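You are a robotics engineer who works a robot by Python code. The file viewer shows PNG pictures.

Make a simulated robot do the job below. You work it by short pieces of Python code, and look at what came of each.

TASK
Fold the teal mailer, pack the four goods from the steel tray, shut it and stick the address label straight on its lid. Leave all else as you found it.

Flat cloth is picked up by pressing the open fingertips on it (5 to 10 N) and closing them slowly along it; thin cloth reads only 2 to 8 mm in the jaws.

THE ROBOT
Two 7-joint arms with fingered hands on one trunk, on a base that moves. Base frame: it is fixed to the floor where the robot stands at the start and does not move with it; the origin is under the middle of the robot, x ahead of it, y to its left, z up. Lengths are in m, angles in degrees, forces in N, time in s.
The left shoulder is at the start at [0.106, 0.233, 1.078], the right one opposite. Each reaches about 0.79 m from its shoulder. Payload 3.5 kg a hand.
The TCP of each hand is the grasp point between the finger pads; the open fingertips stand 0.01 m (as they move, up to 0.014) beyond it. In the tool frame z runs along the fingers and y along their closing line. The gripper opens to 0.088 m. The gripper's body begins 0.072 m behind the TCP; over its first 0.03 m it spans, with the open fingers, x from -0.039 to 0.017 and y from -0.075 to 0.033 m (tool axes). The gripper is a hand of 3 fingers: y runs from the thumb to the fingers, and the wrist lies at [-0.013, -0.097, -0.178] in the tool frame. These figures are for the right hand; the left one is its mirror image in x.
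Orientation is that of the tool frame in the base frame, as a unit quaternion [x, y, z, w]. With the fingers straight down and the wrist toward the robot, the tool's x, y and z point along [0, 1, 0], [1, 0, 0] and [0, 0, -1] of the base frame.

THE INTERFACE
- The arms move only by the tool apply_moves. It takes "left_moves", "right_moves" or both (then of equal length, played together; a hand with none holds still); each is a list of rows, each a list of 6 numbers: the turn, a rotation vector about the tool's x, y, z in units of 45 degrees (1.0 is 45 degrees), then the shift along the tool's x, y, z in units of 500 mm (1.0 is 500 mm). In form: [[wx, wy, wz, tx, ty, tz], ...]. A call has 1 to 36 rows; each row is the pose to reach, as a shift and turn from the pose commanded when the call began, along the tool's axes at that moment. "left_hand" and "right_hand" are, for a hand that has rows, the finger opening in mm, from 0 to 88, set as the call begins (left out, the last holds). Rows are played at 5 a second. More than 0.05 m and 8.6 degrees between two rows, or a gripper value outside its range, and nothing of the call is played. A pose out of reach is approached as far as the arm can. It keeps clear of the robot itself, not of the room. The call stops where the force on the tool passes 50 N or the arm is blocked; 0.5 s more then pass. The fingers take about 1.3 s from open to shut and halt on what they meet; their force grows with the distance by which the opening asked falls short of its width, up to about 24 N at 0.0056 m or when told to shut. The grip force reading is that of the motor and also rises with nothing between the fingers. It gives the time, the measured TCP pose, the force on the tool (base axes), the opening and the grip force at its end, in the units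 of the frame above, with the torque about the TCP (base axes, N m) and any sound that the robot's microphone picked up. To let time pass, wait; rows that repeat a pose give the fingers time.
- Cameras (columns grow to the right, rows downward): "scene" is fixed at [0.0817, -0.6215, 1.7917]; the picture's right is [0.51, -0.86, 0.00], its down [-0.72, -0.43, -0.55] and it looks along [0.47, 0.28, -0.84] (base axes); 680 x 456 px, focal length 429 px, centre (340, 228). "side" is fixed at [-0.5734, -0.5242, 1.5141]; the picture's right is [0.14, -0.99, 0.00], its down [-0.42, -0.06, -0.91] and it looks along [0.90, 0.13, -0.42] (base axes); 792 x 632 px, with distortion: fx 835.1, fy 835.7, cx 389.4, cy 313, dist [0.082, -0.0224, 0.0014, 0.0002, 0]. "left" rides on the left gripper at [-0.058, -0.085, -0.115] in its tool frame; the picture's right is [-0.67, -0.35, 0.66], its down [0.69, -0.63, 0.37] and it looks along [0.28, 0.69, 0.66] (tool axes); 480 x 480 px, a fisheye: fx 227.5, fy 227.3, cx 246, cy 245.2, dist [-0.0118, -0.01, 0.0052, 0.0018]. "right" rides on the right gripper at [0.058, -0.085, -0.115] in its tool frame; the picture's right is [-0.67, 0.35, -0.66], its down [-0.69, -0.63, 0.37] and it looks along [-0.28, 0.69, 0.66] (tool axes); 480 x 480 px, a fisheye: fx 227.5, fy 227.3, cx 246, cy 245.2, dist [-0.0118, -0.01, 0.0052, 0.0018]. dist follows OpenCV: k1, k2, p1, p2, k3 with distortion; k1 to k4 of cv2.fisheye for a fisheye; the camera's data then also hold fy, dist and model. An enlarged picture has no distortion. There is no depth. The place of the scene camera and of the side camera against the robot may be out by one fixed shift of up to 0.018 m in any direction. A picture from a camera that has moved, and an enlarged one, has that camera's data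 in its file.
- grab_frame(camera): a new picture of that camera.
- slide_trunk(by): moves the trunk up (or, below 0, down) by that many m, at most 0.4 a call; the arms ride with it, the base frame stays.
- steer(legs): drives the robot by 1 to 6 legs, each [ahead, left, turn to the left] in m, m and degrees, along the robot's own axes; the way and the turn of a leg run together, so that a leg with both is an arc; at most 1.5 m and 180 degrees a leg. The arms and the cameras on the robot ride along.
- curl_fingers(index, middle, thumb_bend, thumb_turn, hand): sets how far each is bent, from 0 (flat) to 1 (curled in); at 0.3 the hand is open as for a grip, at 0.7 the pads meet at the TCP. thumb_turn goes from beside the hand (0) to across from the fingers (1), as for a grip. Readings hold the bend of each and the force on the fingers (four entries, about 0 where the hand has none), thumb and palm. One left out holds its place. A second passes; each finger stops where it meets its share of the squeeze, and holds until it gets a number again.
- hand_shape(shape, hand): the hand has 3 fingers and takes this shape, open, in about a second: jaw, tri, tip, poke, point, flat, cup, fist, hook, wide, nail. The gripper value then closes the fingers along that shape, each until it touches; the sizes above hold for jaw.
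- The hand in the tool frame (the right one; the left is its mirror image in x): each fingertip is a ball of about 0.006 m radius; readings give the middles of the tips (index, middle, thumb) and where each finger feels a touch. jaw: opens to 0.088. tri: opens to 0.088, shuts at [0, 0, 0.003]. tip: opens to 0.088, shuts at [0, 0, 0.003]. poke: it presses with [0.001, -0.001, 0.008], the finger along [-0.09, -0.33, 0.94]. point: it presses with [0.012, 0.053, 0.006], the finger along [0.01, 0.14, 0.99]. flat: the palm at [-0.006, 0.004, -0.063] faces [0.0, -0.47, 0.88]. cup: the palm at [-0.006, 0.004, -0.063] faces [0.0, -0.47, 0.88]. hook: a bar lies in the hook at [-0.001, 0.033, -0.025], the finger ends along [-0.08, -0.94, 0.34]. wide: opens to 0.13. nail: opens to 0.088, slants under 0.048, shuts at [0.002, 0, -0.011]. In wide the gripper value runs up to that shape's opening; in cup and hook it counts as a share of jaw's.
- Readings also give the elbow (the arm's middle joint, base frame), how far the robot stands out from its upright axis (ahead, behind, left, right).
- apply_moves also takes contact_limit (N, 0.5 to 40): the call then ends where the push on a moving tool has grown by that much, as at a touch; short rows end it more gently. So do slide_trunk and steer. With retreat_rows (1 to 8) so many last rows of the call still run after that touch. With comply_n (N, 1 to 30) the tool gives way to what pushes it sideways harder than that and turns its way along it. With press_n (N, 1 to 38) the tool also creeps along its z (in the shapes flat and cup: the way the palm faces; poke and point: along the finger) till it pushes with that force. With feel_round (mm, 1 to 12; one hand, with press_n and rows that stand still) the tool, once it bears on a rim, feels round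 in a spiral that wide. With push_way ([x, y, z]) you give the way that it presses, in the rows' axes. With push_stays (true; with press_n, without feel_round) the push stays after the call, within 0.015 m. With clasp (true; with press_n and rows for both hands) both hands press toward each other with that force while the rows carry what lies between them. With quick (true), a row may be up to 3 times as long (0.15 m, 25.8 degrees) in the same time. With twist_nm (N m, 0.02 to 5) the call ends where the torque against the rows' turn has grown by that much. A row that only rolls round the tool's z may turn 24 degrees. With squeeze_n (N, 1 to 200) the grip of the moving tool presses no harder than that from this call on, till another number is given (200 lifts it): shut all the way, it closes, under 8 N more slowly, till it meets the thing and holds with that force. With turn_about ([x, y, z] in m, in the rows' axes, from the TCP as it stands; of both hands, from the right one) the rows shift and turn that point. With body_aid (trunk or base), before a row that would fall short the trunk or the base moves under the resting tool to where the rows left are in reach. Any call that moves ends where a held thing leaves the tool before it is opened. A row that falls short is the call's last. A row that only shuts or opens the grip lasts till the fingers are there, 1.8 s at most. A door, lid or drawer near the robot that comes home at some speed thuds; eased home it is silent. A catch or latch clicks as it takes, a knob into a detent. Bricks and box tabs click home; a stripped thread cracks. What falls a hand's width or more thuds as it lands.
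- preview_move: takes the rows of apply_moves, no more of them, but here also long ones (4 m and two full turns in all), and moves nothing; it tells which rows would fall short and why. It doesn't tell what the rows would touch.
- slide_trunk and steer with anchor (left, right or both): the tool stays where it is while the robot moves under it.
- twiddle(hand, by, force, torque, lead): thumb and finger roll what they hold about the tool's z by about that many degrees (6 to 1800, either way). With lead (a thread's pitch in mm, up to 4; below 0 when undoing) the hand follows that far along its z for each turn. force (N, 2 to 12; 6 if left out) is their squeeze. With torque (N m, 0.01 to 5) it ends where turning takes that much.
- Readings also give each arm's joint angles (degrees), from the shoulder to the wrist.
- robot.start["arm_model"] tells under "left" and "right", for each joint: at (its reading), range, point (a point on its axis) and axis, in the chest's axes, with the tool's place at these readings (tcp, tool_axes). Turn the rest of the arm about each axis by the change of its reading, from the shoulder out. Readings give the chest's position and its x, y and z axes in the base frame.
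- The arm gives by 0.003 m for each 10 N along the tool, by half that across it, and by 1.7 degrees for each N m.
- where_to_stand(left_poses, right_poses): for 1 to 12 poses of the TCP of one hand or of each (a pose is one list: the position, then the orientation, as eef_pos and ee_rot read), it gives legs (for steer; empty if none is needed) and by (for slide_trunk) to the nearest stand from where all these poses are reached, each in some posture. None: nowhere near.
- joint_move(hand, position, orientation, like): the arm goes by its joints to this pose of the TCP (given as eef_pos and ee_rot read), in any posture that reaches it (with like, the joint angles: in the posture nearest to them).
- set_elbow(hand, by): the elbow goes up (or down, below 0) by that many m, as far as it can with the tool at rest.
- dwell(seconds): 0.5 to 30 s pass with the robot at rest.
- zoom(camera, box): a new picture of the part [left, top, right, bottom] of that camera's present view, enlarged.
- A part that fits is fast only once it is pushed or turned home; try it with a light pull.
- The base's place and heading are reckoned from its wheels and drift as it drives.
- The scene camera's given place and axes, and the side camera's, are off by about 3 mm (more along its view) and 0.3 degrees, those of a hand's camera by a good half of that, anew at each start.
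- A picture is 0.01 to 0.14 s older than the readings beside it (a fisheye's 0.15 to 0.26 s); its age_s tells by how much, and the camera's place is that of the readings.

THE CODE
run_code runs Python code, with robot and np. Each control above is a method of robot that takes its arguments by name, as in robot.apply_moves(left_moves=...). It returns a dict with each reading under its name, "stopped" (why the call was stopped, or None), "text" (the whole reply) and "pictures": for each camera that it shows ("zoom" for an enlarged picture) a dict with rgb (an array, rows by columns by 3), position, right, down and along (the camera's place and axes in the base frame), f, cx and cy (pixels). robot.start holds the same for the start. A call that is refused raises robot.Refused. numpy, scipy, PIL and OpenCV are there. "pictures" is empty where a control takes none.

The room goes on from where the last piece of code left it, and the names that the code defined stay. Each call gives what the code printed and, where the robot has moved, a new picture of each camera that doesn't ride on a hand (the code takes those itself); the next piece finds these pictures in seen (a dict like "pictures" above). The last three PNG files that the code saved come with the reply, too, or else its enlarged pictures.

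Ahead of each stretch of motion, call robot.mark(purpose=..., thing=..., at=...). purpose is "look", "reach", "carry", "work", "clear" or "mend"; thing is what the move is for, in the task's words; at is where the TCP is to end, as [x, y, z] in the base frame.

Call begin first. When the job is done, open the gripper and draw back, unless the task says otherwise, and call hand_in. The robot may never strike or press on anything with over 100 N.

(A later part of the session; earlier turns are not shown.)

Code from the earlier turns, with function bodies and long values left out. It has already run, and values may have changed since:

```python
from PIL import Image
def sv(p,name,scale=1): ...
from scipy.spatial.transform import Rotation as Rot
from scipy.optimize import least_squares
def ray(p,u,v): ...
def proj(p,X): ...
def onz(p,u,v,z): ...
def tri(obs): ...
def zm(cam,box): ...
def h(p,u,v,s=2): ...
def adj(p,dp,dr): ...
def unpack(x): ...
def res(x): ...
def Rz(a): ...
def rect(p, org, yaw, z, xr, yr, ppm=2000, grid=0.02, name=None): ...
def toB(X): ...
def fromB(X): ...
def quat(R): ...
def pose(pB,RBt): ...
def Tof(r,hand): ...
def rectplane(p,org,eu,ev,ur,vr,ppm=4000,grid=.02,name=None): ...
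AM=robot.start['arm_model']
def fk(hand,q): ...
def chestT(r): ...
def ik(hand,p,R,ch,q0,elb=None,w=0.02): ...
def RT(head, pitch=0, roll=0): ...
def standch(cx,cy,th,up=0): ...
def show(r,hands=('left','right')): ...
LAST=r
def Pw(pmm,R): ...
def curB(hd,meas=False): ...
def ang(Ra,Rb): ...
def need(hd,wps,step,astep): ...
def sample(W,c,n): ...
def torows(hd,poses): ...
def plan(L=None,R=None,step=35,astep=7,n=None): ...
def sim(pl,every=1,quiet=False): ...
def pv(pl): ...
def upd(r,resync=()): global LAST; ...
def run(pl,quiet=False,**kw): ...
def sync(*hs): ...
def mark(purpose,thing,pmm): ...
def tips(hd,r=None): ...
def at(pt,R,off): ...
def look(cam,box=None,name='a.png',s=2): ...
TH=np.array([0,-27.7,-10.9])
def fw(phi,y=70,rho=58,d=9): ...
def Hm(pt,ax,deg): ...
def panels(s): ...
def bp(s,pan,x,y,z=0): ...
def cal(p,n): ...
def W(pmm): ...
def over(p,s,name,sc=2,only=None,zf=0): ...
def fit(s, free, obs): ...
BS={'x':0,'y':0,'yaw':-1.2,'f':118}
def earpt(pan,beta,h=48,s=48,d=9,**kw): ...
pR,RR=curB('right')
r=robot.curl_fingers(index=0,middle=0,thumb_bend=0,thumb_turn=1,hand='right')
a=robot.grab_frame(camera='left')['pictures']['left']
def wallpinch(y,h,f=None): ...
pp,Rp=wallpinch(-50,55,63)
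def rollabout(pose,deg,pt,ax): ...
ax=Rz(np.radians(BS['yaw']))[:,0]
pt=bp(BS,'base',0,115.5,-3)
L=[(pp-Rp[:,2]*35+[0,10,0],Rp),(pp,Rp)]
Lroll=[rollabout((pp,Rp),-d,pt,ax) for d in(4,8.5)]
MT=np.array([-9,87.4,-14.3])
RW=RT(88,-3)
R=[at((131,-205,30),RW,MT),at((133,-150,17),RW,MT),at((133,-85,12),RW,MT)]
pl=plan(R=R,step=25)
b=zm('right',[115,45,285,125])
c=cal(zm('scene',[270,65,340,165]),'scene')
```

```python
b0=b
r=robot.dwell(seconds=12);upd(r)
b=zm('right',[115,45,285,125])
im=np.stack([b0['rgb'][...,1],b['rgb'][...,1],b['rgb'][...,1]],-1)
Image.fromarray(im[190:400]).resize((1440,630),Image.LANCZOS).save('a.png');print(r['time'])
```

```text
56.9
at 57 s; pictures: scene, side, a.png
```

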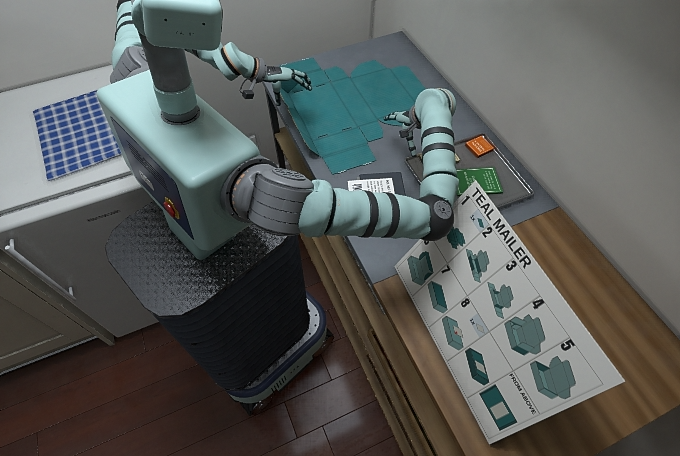

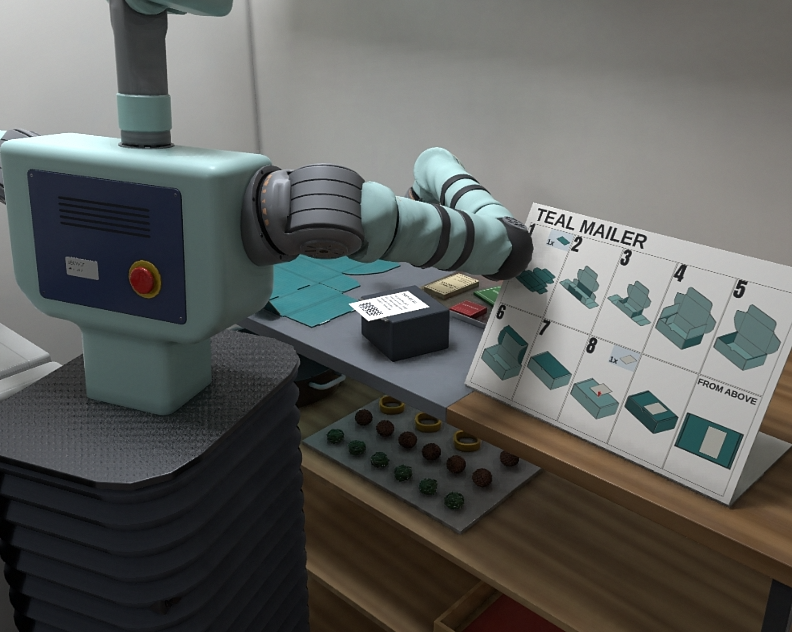

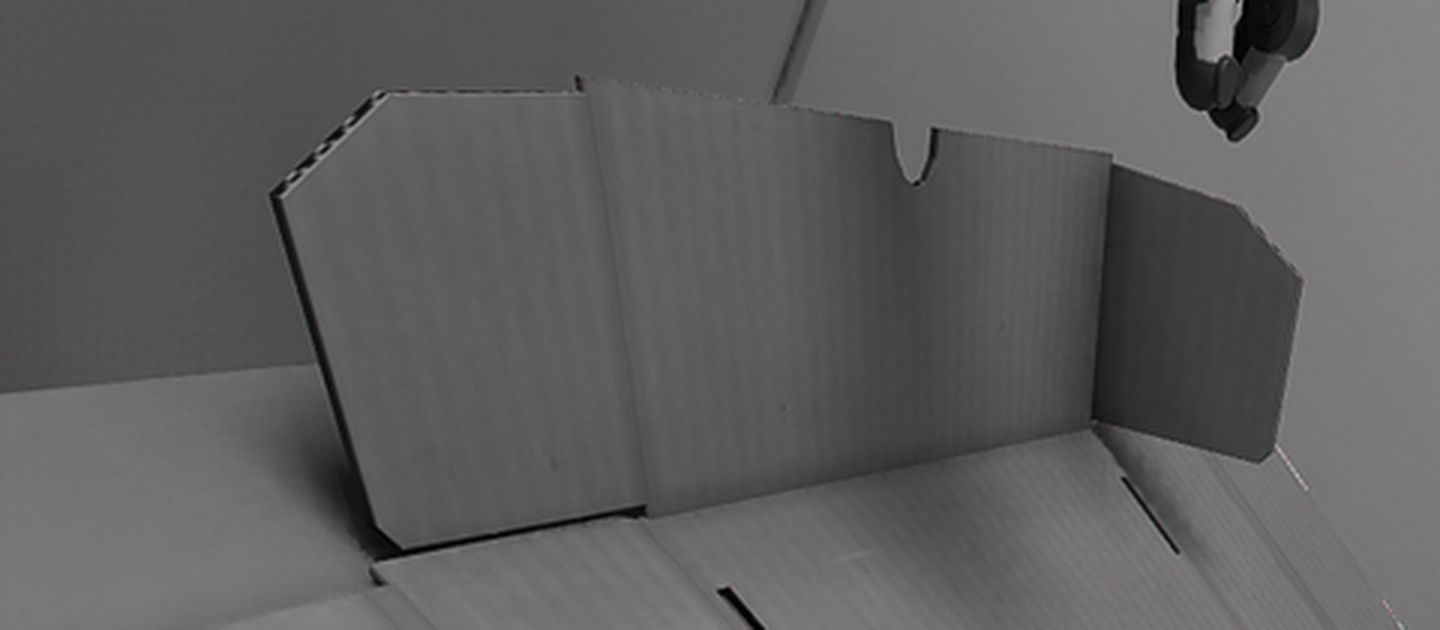

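```python
BS.update(f=55,efL=90)
def ok(pl):
    r=robot.preview_move(**{hd+'_moves':torows(hd,p[:36]) for hd,p in pl.items()})
    good='every row is in reach' in r['text']
    if not good: print(r['text'])
    return good
def go(pl,**kw):
    assert ok(pl),'preview failed'
    return run(pl,**kw)
mark('reach','teal mailer',(120,-290,25))
r=robot.set_elbow(hand='right',by=0.05);upd(r,('right',));show(r,('right',))
pp,Rp=wallpinch(-45,56,60)
L=[(pp-Rp[:,2]*35+[0,14,0],Rp),(pp,Rp)]
R=[at((131,-207,32),RW,MT)]
pl=plan(L,R,step=15)
r=go(pl,left_hand=36)
a=robot.grab_frame(camera='left')['pictures']['left'];over(a,BS,'a.png',2)
print(tips('left'),tips('right'))
```

```text
t 57.8 stopped: None
  right B mm [ 117.4 -288.8   79.5] F [-0.1 -0.3  0.3] w 131.8 g 0.1 elb [  -8. -626.  272.] q [ 67.  55. -58.  91. 113. -70.  -8.]
t 60.2 stopped: stopped in row 6 (left hand): the arm was blocked (forearm on something outside); the commanded pose is now the measured one
  left B mm [-110.2  -33.5   65.6] F [-0.2 -0.3 -0.6] w 19.5 g 21.9 elb [-539.   78.   73.] q [ -2.  37. -18. 141.  27. -61.  41.]
  right B mm [ 118.5 -294.    36.6] F [ 0.1 -0.4  0.2] w 131.9 g 0.0 elb [ -16. -625.  250.] q [ 62.  54. -59.  89. 108. -66. -11.]
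   left joints allow a turn about the tool's z of: [60.0, -50.0] | right joints allow a turn about the tool's z of: [120.0, -230.0] | the left forearm leant on something, up to 37 N | hardest press of base, trunk or arm so far: 32 N | stops so far: 1 | stopped in row 6 (left hand): the arm was blocked (forearm on something outside); the commanded pose is now the measured one
[[-103.0172  -38.1517   69.2863]
 [ -96.8684  -24.2059   73.4778]
 [-111.8065  -34.8239   68.5219]] [[ 110.7921 -212.1269   51.6785]
 [ 130.4556 -204.7344   46.5368]
 [ 115.8461 -358.3509   46.4175]]
at 61 s; hardest press of base, trunk or arm so far: 32 N; pictures: scene, side, a.png
```

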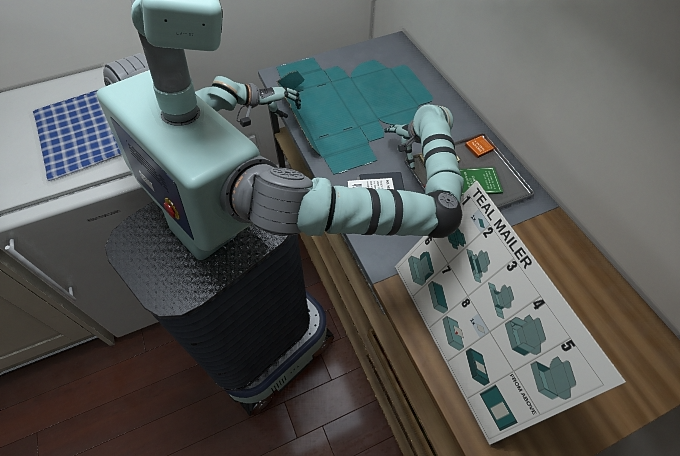

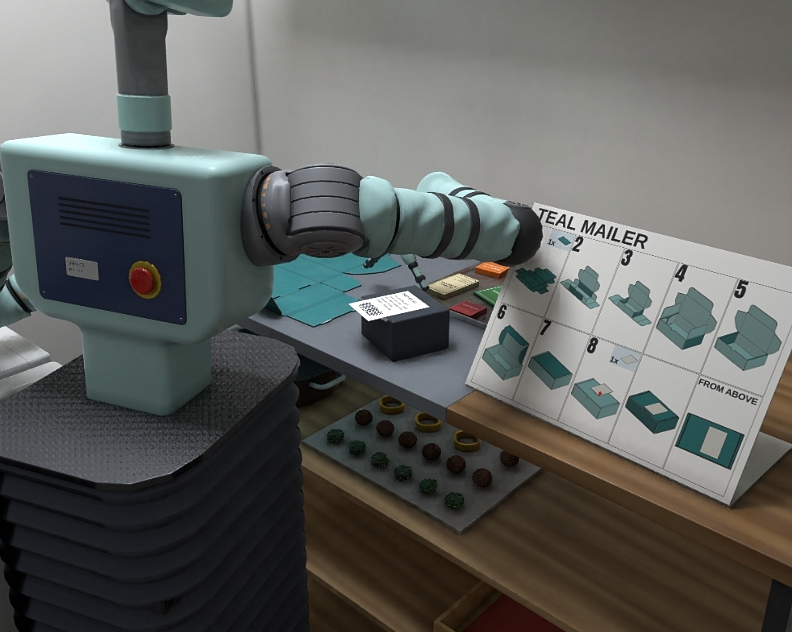

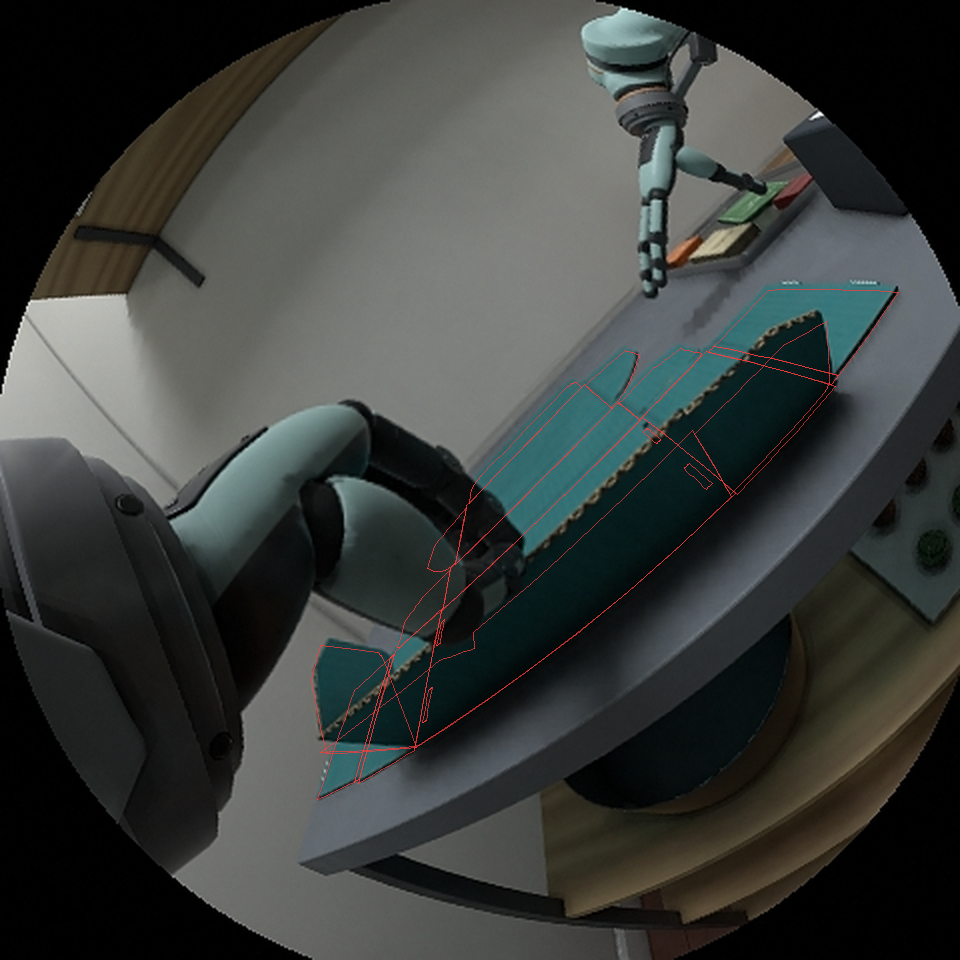

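```python
print(r['text'])
a=look('left',[180,200,320,340],'a.png')
c=look('scene',[20,40,330,200],'b.png',2)
d=look('side',[0,230,160,400],'c.png',1)
```

```text
time: 60.2
left_eef_pos: [0.8412, 0.0002, 0.9161]
left_ee_rot: [0.863, 0.437, 0.115, 0.227]
left_force: [-0.3, -0.1, -0.6]
left_ft_torque: [-0.01, 0.0, 0.01]
left_gripper_width: 0.0195
left_grip_force: 21.9
left_shape: jaw
left_bend: [0.71, 0.65, 0.65, 1.0]
left_finger forces: [0.0, 0.0, 0.0, 0.0, 0.1, 0.0]
left_fingertips: [[-0.0045, 0.0082, 0.0004], [0.0096, 0.0153, -0.0004], [-0.0014, 0.0001, -0.0033]]
left_joint angles: [-1.5, 37.1, -17.6, 141.2, 27.1, -61.4, 41.4]
left_elbow: [0.5527, 0.3366, 0.923]
right_eef_pos: [0.8803, -0.3443, 0.8871]
right_ee_rot: [0.311, 0.95, -0.03, -0.013]
right_force: [-0.1, -0.4, 0.2]
right_ft_torque: [0.01, 0.0, 0.01]
right_gripper_width: 0.1319
right_grip_force: 0.0
right_shape: fingers
right_bend: [0.0, 0.0, 0.03, 0.94]
right_finger forces: [0.0, 0.0, 0.1, 0.0, 0.1, 0.0]
right_fingertips: [[0.0099, 0.0805, -0.0203], [-0.0096, 0.0887, -0.0158], [0.0011, -0.0649, -0.0056]]
right_joint angles: [62.5, 53.5, -58.8, 88.9, 108.4, -65.6, -10.6]
right_elbow: [0.5812, -0.5395, 1.1006]
left joints allow a turn about the tool's z of: [60.0, -50.0]
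right joints allow a turn about the tool's z of: [120.0, -230.0]
the left forearm leant on something, up to 37 N
trunk travel left (down, up): [-0.251, 0.203]
robot x, y, heading: [0.4111, -0.0602, -15.1]
stands out: [0.579, 0.258, 0.487, 0.49]
chest position: [0.4156, -0.0617, 1.1747]
chest axes: [[0.9596, -0.2579, -0.1128], [0.2595, 0.9657, -0.0001], [0.109, -0.0292, 0.9936]]
hardest press of base, trunk or arm so far: 32 N
stops so far: 1
stopped in row 6 (left hand): the arm was blocked (forearm on something outside); the commanded pose is now the measured one
at 61 s; hardest press of base, trunk or arm so far: 32 N; pictures: a.png, b.png, c.png
```

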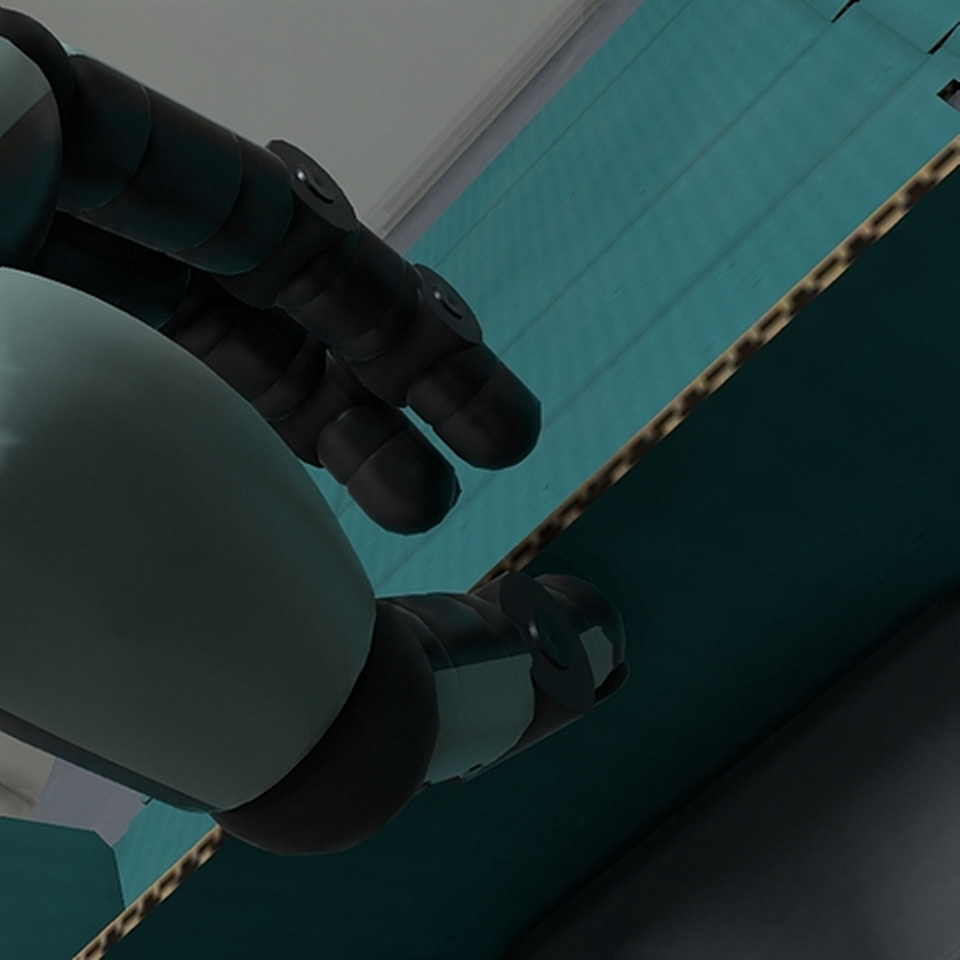

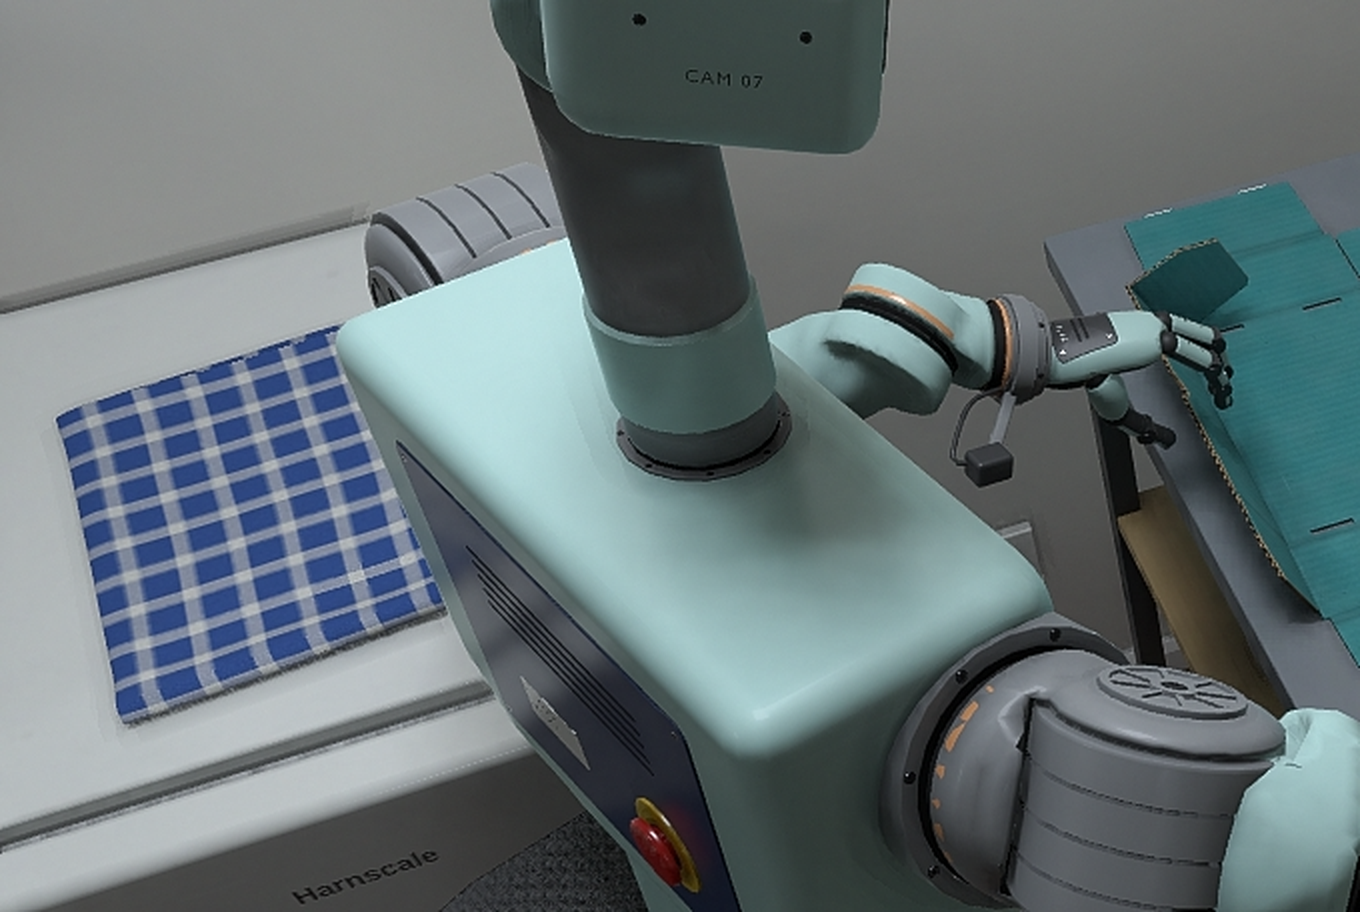

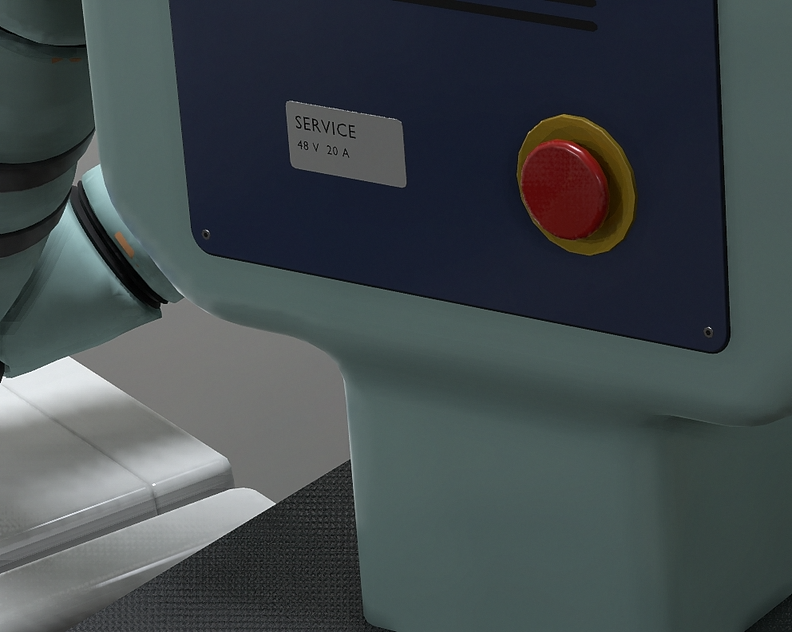

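```python
mark('mend','teal mailer',curB('left')[0])
r=robot.set_elbow(hand='left',by=0.22);upd(r,('left','right'));show(r)
c=cal(zm('scene',[270,65,340,165]),'scene');over(c,BS,'b.png',2,only=['f','efL','efR','base','iR'])
a=robot.grab_frame(camera='left')['pictures']['left'];over(a,BS,'a.png',2)
```

```text
t 62.7 stopped: None
  left B mm [-110.4  -33.4   65.6] F [-0.6 -0.2 -0.5] w 35.6 g 0.1 elb [-408.  213.  293.] q [ 57.  78. -90. 144.  -3. -70. 122.]
  right B mm [ 118.  -293.9   36.3] F [0.  0.9 0.1] w 132.2 g 0.1 elb [ -15. -626.  249.] q [ 63.  54. -59.  89. 108. -66. -10.]
   hardest press of base, trunk or arm so far: 32 N | stops so far: 1
at 63 s; hardest press of base, trunk or arm so far: 32 N; pictures: scene, side, b.png, a.png
```

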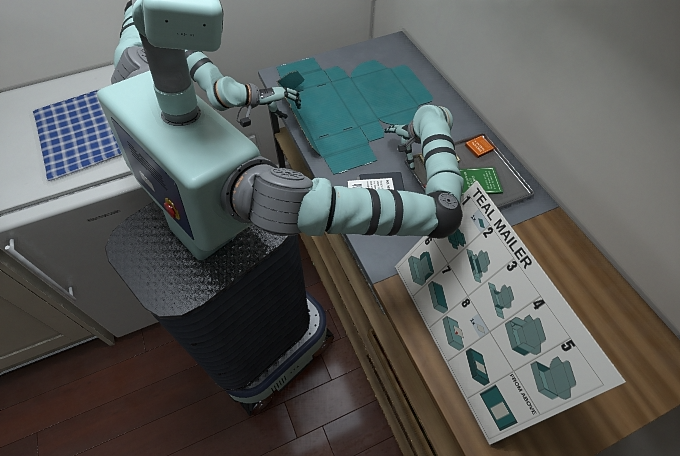

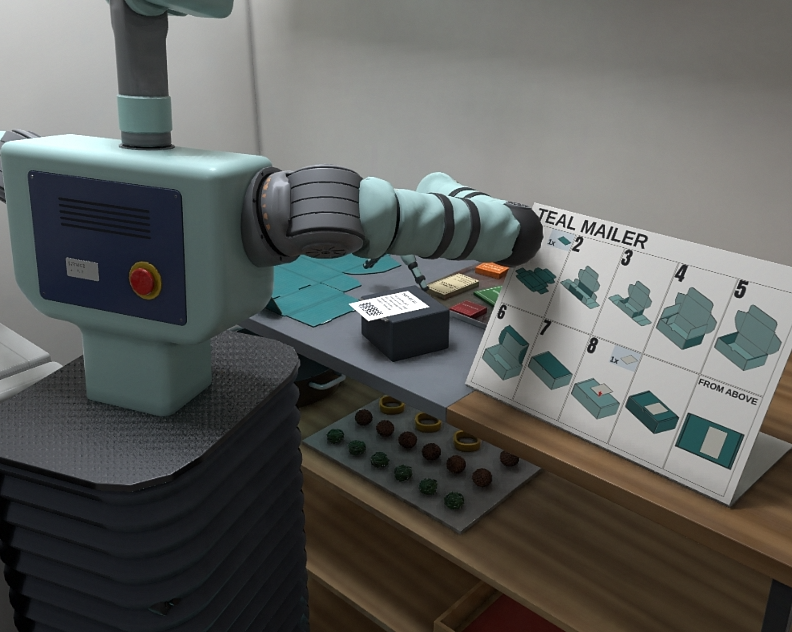

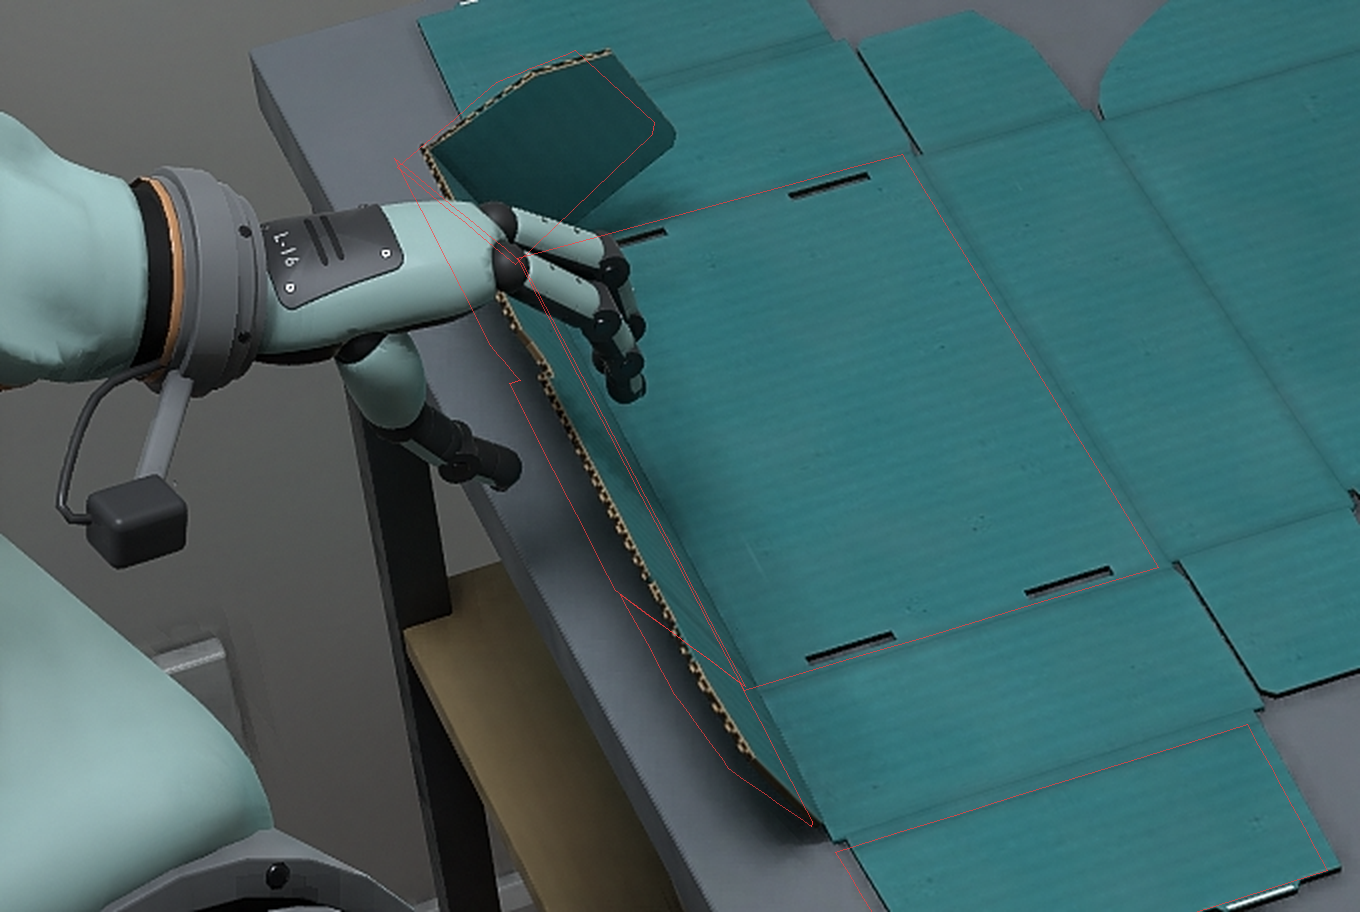

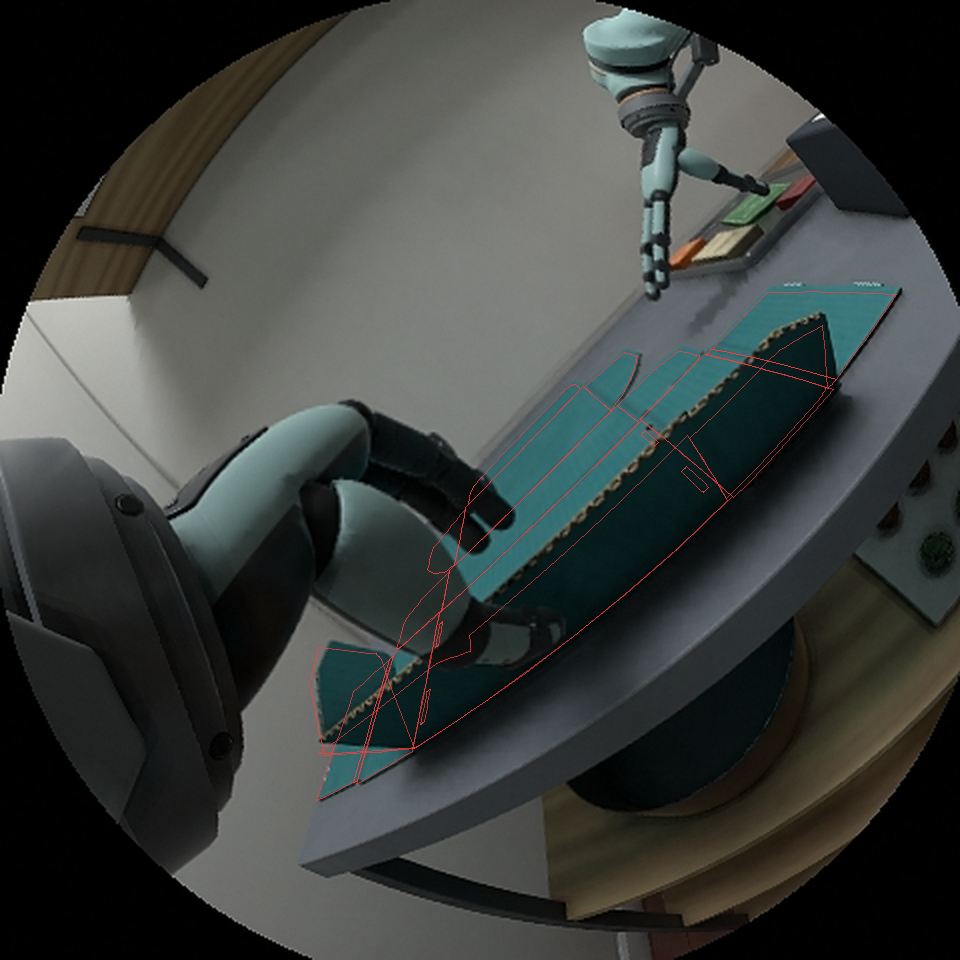

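```python
BS.update(x=4.5,y=1.6,yaw=-1.4,f=62)
def ik(hand,p,R,ch,q0,mg=3.0):
    cp,cR=ch;pc=cR.T@(p-cp);Rc=cR.T@R;rg=np.array(AM[hand]['range'])
    q0=np.clip(q0,rg[:,0]+mg+.1,rg[:,1]-mg-.1)
    def f(q):
        a,b,pt=fk(hand,q)
        return np.concatenate([(a-pc)*1000,Rot.from_matrix(b@Rc.T).as_rotvec()*200,(q-q0)*.002])
    s=least_squares(f,q0,bounds=(rg[:,0]+mg,rg[:,1]-mg),max_nfev=60)
    e=f(s.x);pt=fk(hand,s.x)[2]
    return s.x,np.linalg.norm(e[:3]),np.degrees(np.linalg.norm(e[3:6])/200),cp+pt@cR.T
def clearance(P):
    # P: points (mm, B) along the arm; gives least distance to the things around
    out={}
    def box(lo,hi): return np.linalg.norm(np.maximum(0,np.maximum(np.array(lo)-P,P-np.array(hi))),axis=1).min()
    out['fridge']=box([-1000,-70,-900],[-432,520,22]);out['table']=box([-120,-1400,-900],[440,272,0]);out['disp']=box([-96,-490,0],[72,-320,76])
    a=np.array([-56,10.]);b_=np.array([97,267.]);Q=P[:,[0,2]];t=np.clip((Q-a)@(b_-a)/((b_-a)@(b_-a)),0,1)
    out['card']=np.hypot(np.linalg.norm(Q-a-t[:,None]*(b_-a),axis=1),np.maximum(0,P[:,1]+590)).min()
    return out
def chk(pl,verbose=0):
    ch=chestT(LAST);good=True
    for hd,poses in pl.items():
        q=np.array(LAST[hd+'_joint angles']);worst={};rg=np.array(AM[hd]['range']);mm=99;emax=0;dq=0
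        for i,(p,R) in enumerate(poses):
            q1,e,er,pt=ik(hd,*Pw(p,R),ch,q);dq=max(dq,np.abs(q1-q).max());q=q1
            Bp=np.array([toB(x) for x in pt])*1000
            cl=clearance(np.concatenate([np.linspace(Bp[1],Bp[3],6),np.linspace(Bp[3],Bp[5],8)]))
            for k,v in cl.items(): worst[k]=min(worst.get(k,1e9),v)
            m=np.minimum(q-rg[:,0],rg[:,1]-q);emax=max(emax,e)
            if m.min()<mm: mm=m.min();mj=(int(m.argmin())+1,i)
            if verbose and i%verbose==0: print('  ',i,p.round(),q.round(),Bp[3].round())
        print(hd,'n',len(poses),'err %.1f'%emax,'margin %.0f'%mm,mj,'maxstep %.0f'%dq,'end q',q.round(),'elb',Bp[3].round(),{k:int(v) for k,v in worst.items() if v<130})
        if emax>1.5 or mm<4 or min(worst.values())<68: good=False
    return good
def go(pl,force=False,**kw):
    g=chk(pl);o=ok(pl)
    assert (g or force) and o,'check failed'
    return run(pl,**kw)
pp,Rp=wallpinch(30,56,62)
p0,R0=curB('left')
ax=Rz(np.radians(BS['yaw']))[:,0];pt=bp(BS,'base',0,115.5,-3)
pl={'left':[(p0+[6,32,-3],R0),(pp+[-3,-5,6],Rp),(pp,Rp)]}
chk({'left':pl['left']+[rollabout((pp,Rp),-d,pt,ax) for d in(4,8.5)]},1)
```

```text
0 [-104.   -1.   63.] [ 58.  83. -90. 139.  -8. -60. 122.] [-427.  214.  312.]
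   1 [-99.  29.  57.] [ 59.  86. -91. 135. -10. -51. 122.] [-438.  215.  326.]
   2 [-96.  34.  51.] [ 59.  85. -91. 133. -12. -50. 123.] [-437.  215.  323.]
   3 [-95.  38.  57.] [ 58.  87. -89. 133. -14. -45. 126.] [-445.  216.  329.]
   4 [-95.  43.  63.] [ 57.  89. -87. 131. -18. -39. 131.] [-454.  216.  335.]
left n 5 err 0.0 margin 5 (4, 0) maxstep 11 end q [ 57.  89. -87. 131. -18. -39. 131.] elb [-454.  216.  335.] {}
at 63 s; hardest press of base, trunk or arm so far: 32 N; pictures: none, as the robot has not moved
```

```python
mark('reach','teal mailer',pp)
r=go(pl,left_hand=24)
assert toB(r['left_elbow'])[2]>0.2 and not r['stopped']
r=run({'left':[(pp,Rp)]},left_hand=0,squeeze_n=20);print(r['left_finger forces'],r.get('left_touch'))
Lroll=[rollabout((pp,Rp),-d,pt,ax) for d in(2,4,6,7.5,9)]
mark('work','teal mailer',Lroll[-1][0])
r=go({'left':Lroll});print(r['left_finger forces'])
b=robot.grab_frame(camera='right')['pictures']['right'];over(b,BS,'a.png',2)
c=cal(zm('scene',[260,45,440,185]),'scene');over(c,BS,'b.png',1.8)
d=cal(zm('side',[235,230,435,350]),'side');over(d,BS,'c.png',1.5)
```

```text
left n 3 err 0.0 margin 5 (4, 0) maxstep 11 end q [ 59.  85. -91. 133. -12. -50. 123.] elb [-437.  215.  323.] {}
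t 64.5 stopped: None
  left B mm [-96.5  33.   51.2] F [ 0.3 -0.9  0.7] w 24.5 g 0.1 elb [-439.  215.  325.] q [ 57.  86. -89. 134. -12. -50. 122.]
   left joints allow a turn about the tool's z of: [270.0, -120.0] | hardest press of base, trunk or arm so far: 32 N | stops so far: 1
t 66.3 stopped: None
  left B mm [-96.3  33.2  51. ] F [0.3 0.3 0.4] w 0.0 g 19.7 elb [-439.  215.  325.] q [ 57.  85. -89. 134. -12. -51. 122.]
   left joints allow a turn about the tool's z of: [270.0, -120.0] | hardest press of base, trunk or arm so far: 32 N | stops so far: 1
[11.9, 6.5, 0.0, 0.0, 18.4, 0.0] [[-0.006, 0.0002, 0.0032], [0.0077, 0.0011, 0.0026], [-0.0009, -0.0028, 0.0025]]
left n 5 err 0.0 margin 11 (4, 0) maxstep 4 end q [ 56.  90. -85. 131. -18. -38. 131.] elb [-456.  216.  333.] {}
t 67.7 stopped: None
  left B mm [-95.4  42.5  64.4] F [ 0.6  0.  -0.3] w 0.0 g 20.5 elb [-458.  217.  336.] q [ 55.  90. -85. 132. -18. -39. 131.]
   left joints allow a turn about the tool's z of: [20.0, -90.0] | hardest press of base, trunk or arm so far: 32 N | stops so far: 1
[10.1, 8.2, 0.0, 0.0, 18.3, 0.0]
at 68 s; hardest press of base, trunk or arm so far: 32 N; pictures: scene, side, a.png, b.png, c.png
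```

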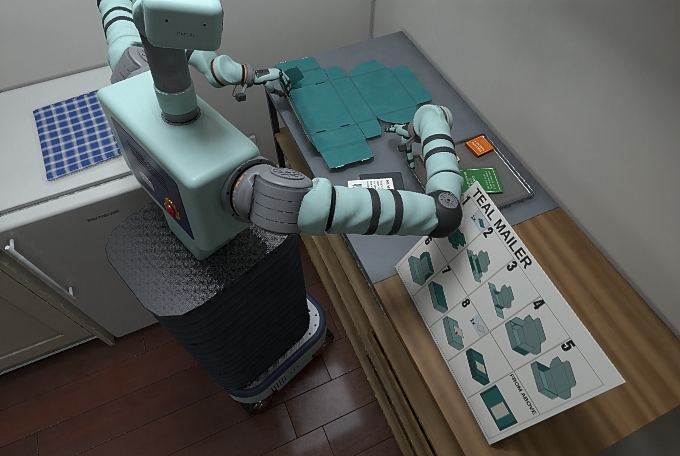

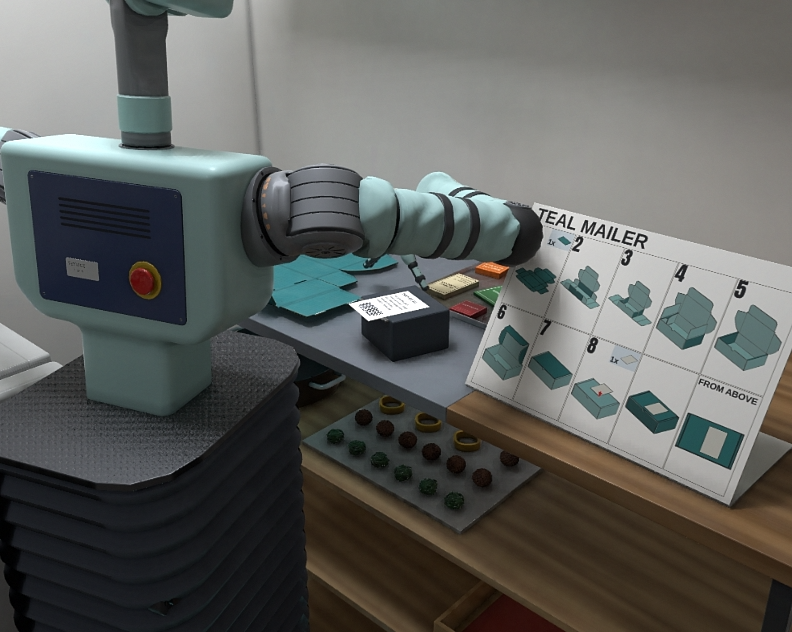

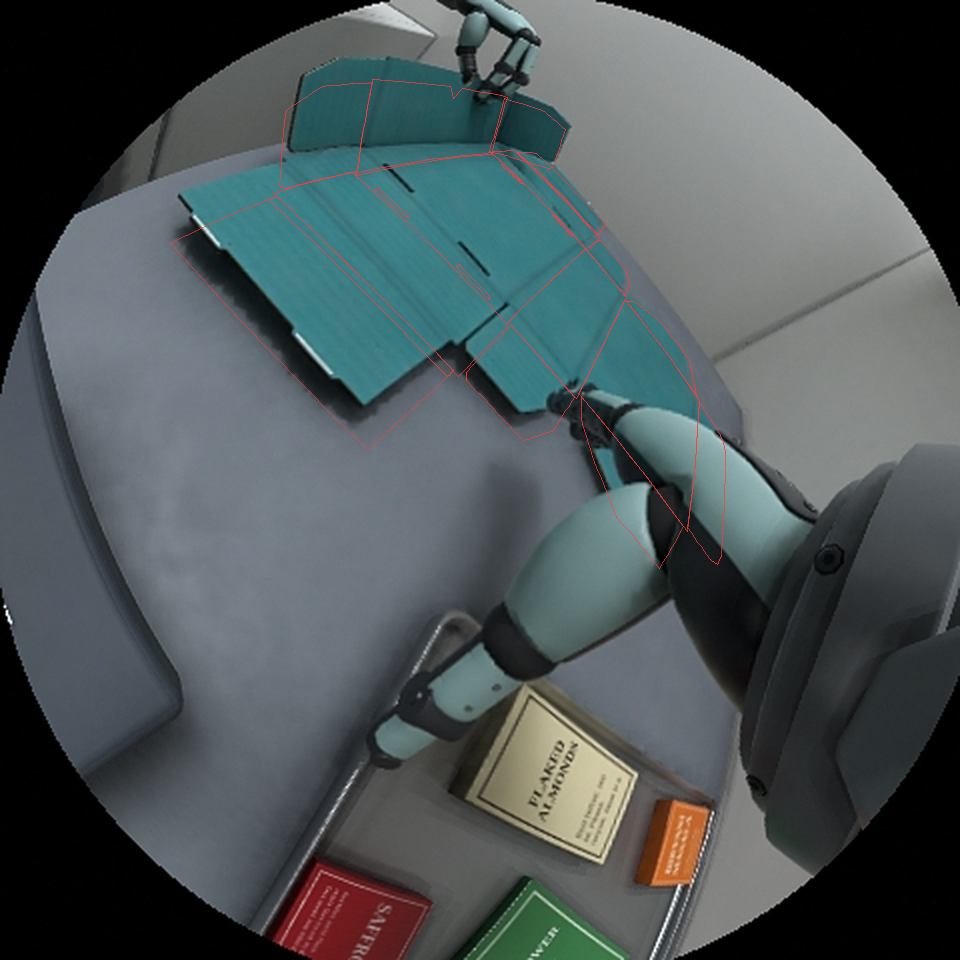

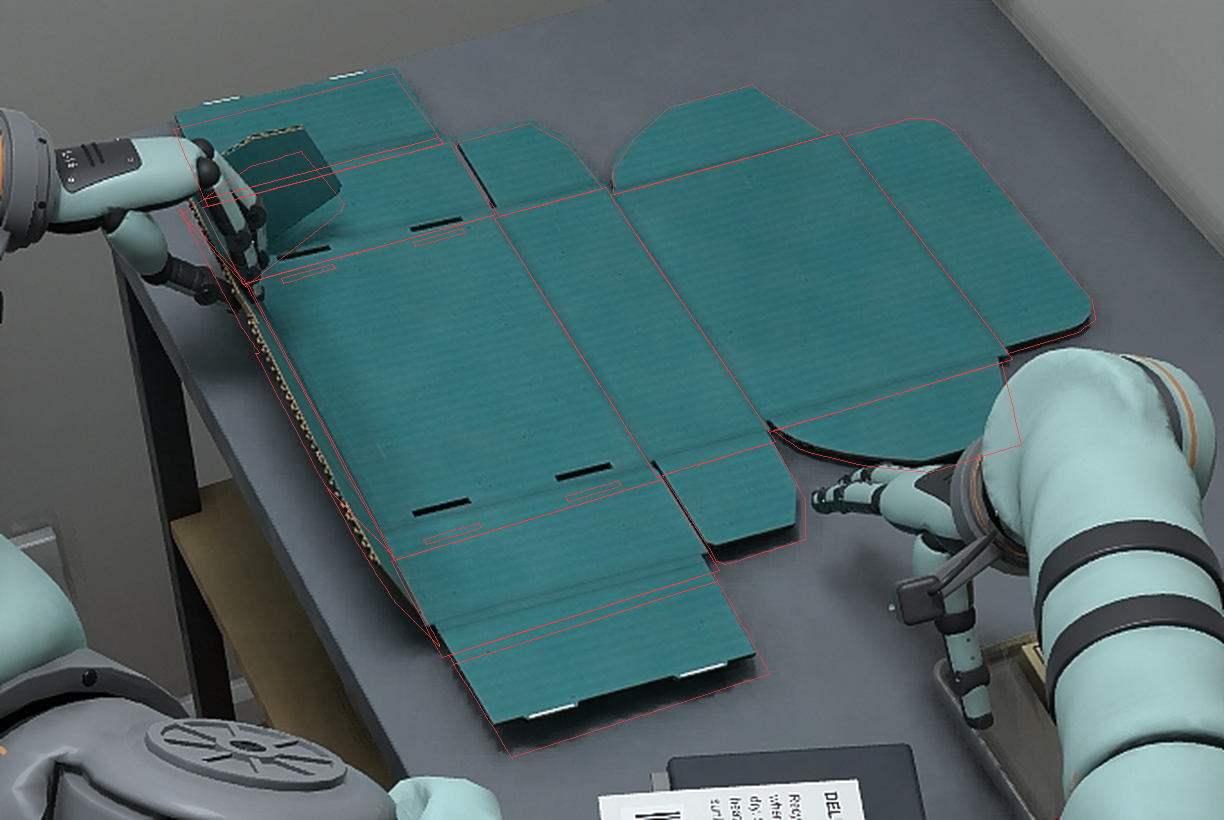

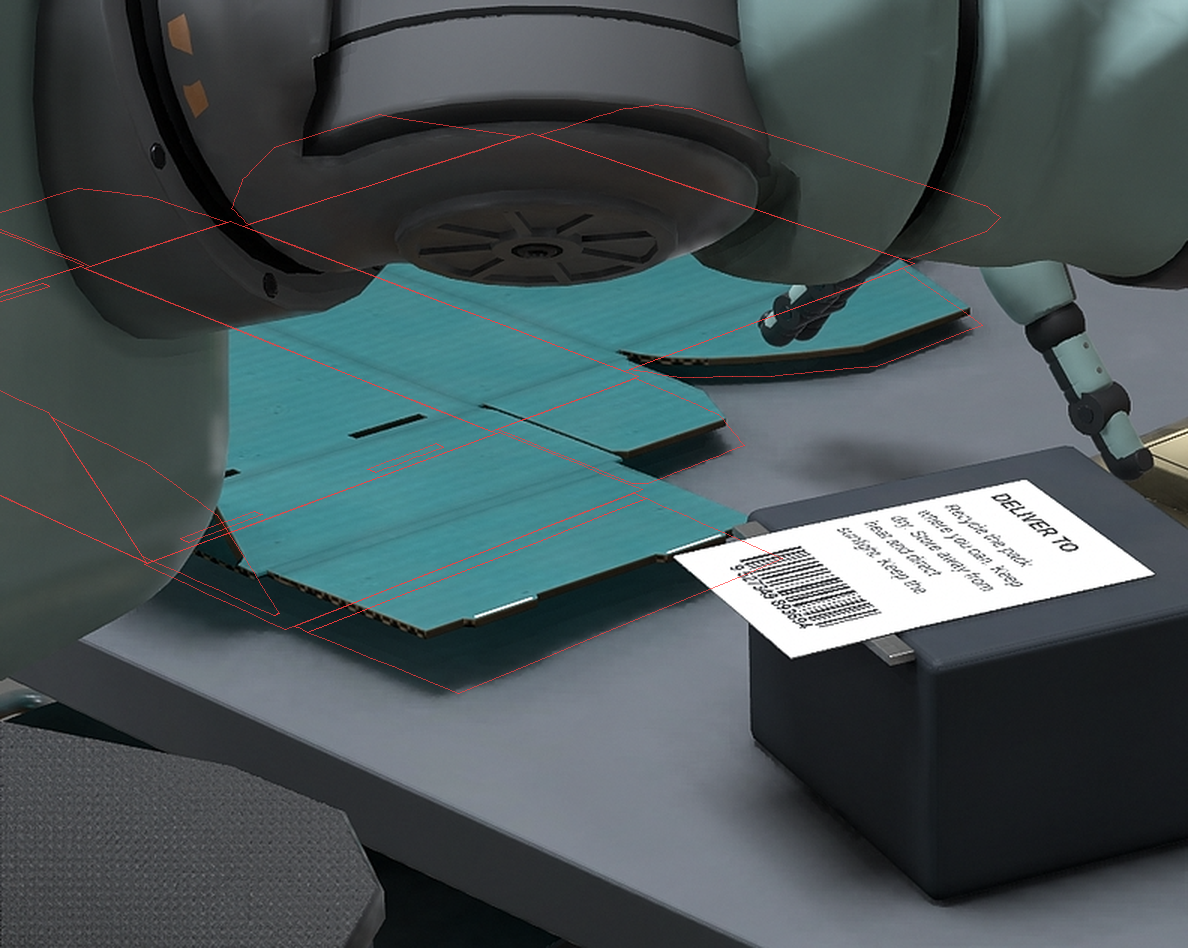

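```python
def T3(*obs):
    X,e=tri([h(p,u,v,s) for p,s,u,v in obs]);return (toB(X)*1000).round(1),e
print('ear back corner',T3((b,2,547,408),(c,1.8,795,524),(d,1.5,724,420)))
print('panel back',T3((b,2,365,403),(c,1.8,756,654)))
print('panel front',T3((b,2,179,194),(c,1.8,495,721),(d,1.5,427,631)))
print('base BR',T3((b,2,507,304),(c,1.8,654,462),(d,1.5,482,405)))
print('lid hinge R',T3((c,1.8,769,422),(d,1.5,620,352)))
print(tips('right'))
```

```text
ear back corner (array([ 118.1, -182.1,   18.2]), [0.0073, 0.0034, 0.0042])
panel back (array([  53. , -267.3,   31.8]), [0.0007, 0.0007])
panel front (array([ -77.7, -251.8,   25.9]), [0.0007, 0.0014, 0.001])
base BR (array([  68.4, -117.9,   16.8]), [0.003, 0.0034, 0.0006])
lid hinge R (array([ 143.2, -107. ,   10.4]), [0.0003, 0.0003])
[[ 110.6458 -211.7414   51.6785]
 [ 130.3094 -204.3489   46.5368]
 [ 115.0968 -358.0564   46.3279]]
at 68 s; hardest press of base, trunk or arm so far: 32 N; pictures: none, as the robot has not moved
```

```python
MT=np.array(r['right_fingertips'][1])*1000;IT=np.array(r['right_fingertips'][0])*1000
RW=RT(85,-6)
Lroll=[rollabout((pp,Rp),-d,pt,ax) for d in(11,13,15,17)]
R=[at((130,-204,11),RW,MT)]
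pl=plan(Lroll,R,n=4)
r=go(pl,left_hand=0,squeeze_n=30);print(r['left_finger forces'],tips('right'))
b=robot.grab_frame(camera='right')['pictures']['right'];over(b,BS,'a.png',2)
c=cal(zm('scene',[260,45,440,185]),'scene');over(c,BS,'b.png',1.8)
d=cal(zm('side',[235,230,435,350]),'side');over(d,BS,'c.png',1.5)
```

```text
left n 4 err 0.0 margin 13 (4, 0) maxstep 4 end q [ 51.  92. -80. 129. -27. -28. 142.] elb [-471.  216.  338.] {}
right n 4 err 0.0 margin 56 (4, 0) maxstep 2 end q [ 61.  51. -61.  88. 102. -63.  -6.] elb [ -18. -620.  235.] {'disp': 124, 'card': 58}
Traceback (most recent call last):
  File "code37", line 7, in <module>
    r=go(pl,left_hand=0,squeeze_n=30);print(r['left_finger forces'],tips('right'))
  File "code34", line 37, in go
    assert (g or force) and o,'check failed'
           ^^^^^^^^^^^^^^^^^^
AssertionError: check failed
at 68 s; hardest press of base, trunk or arm so far: 32 N; pictures: scene, side
```

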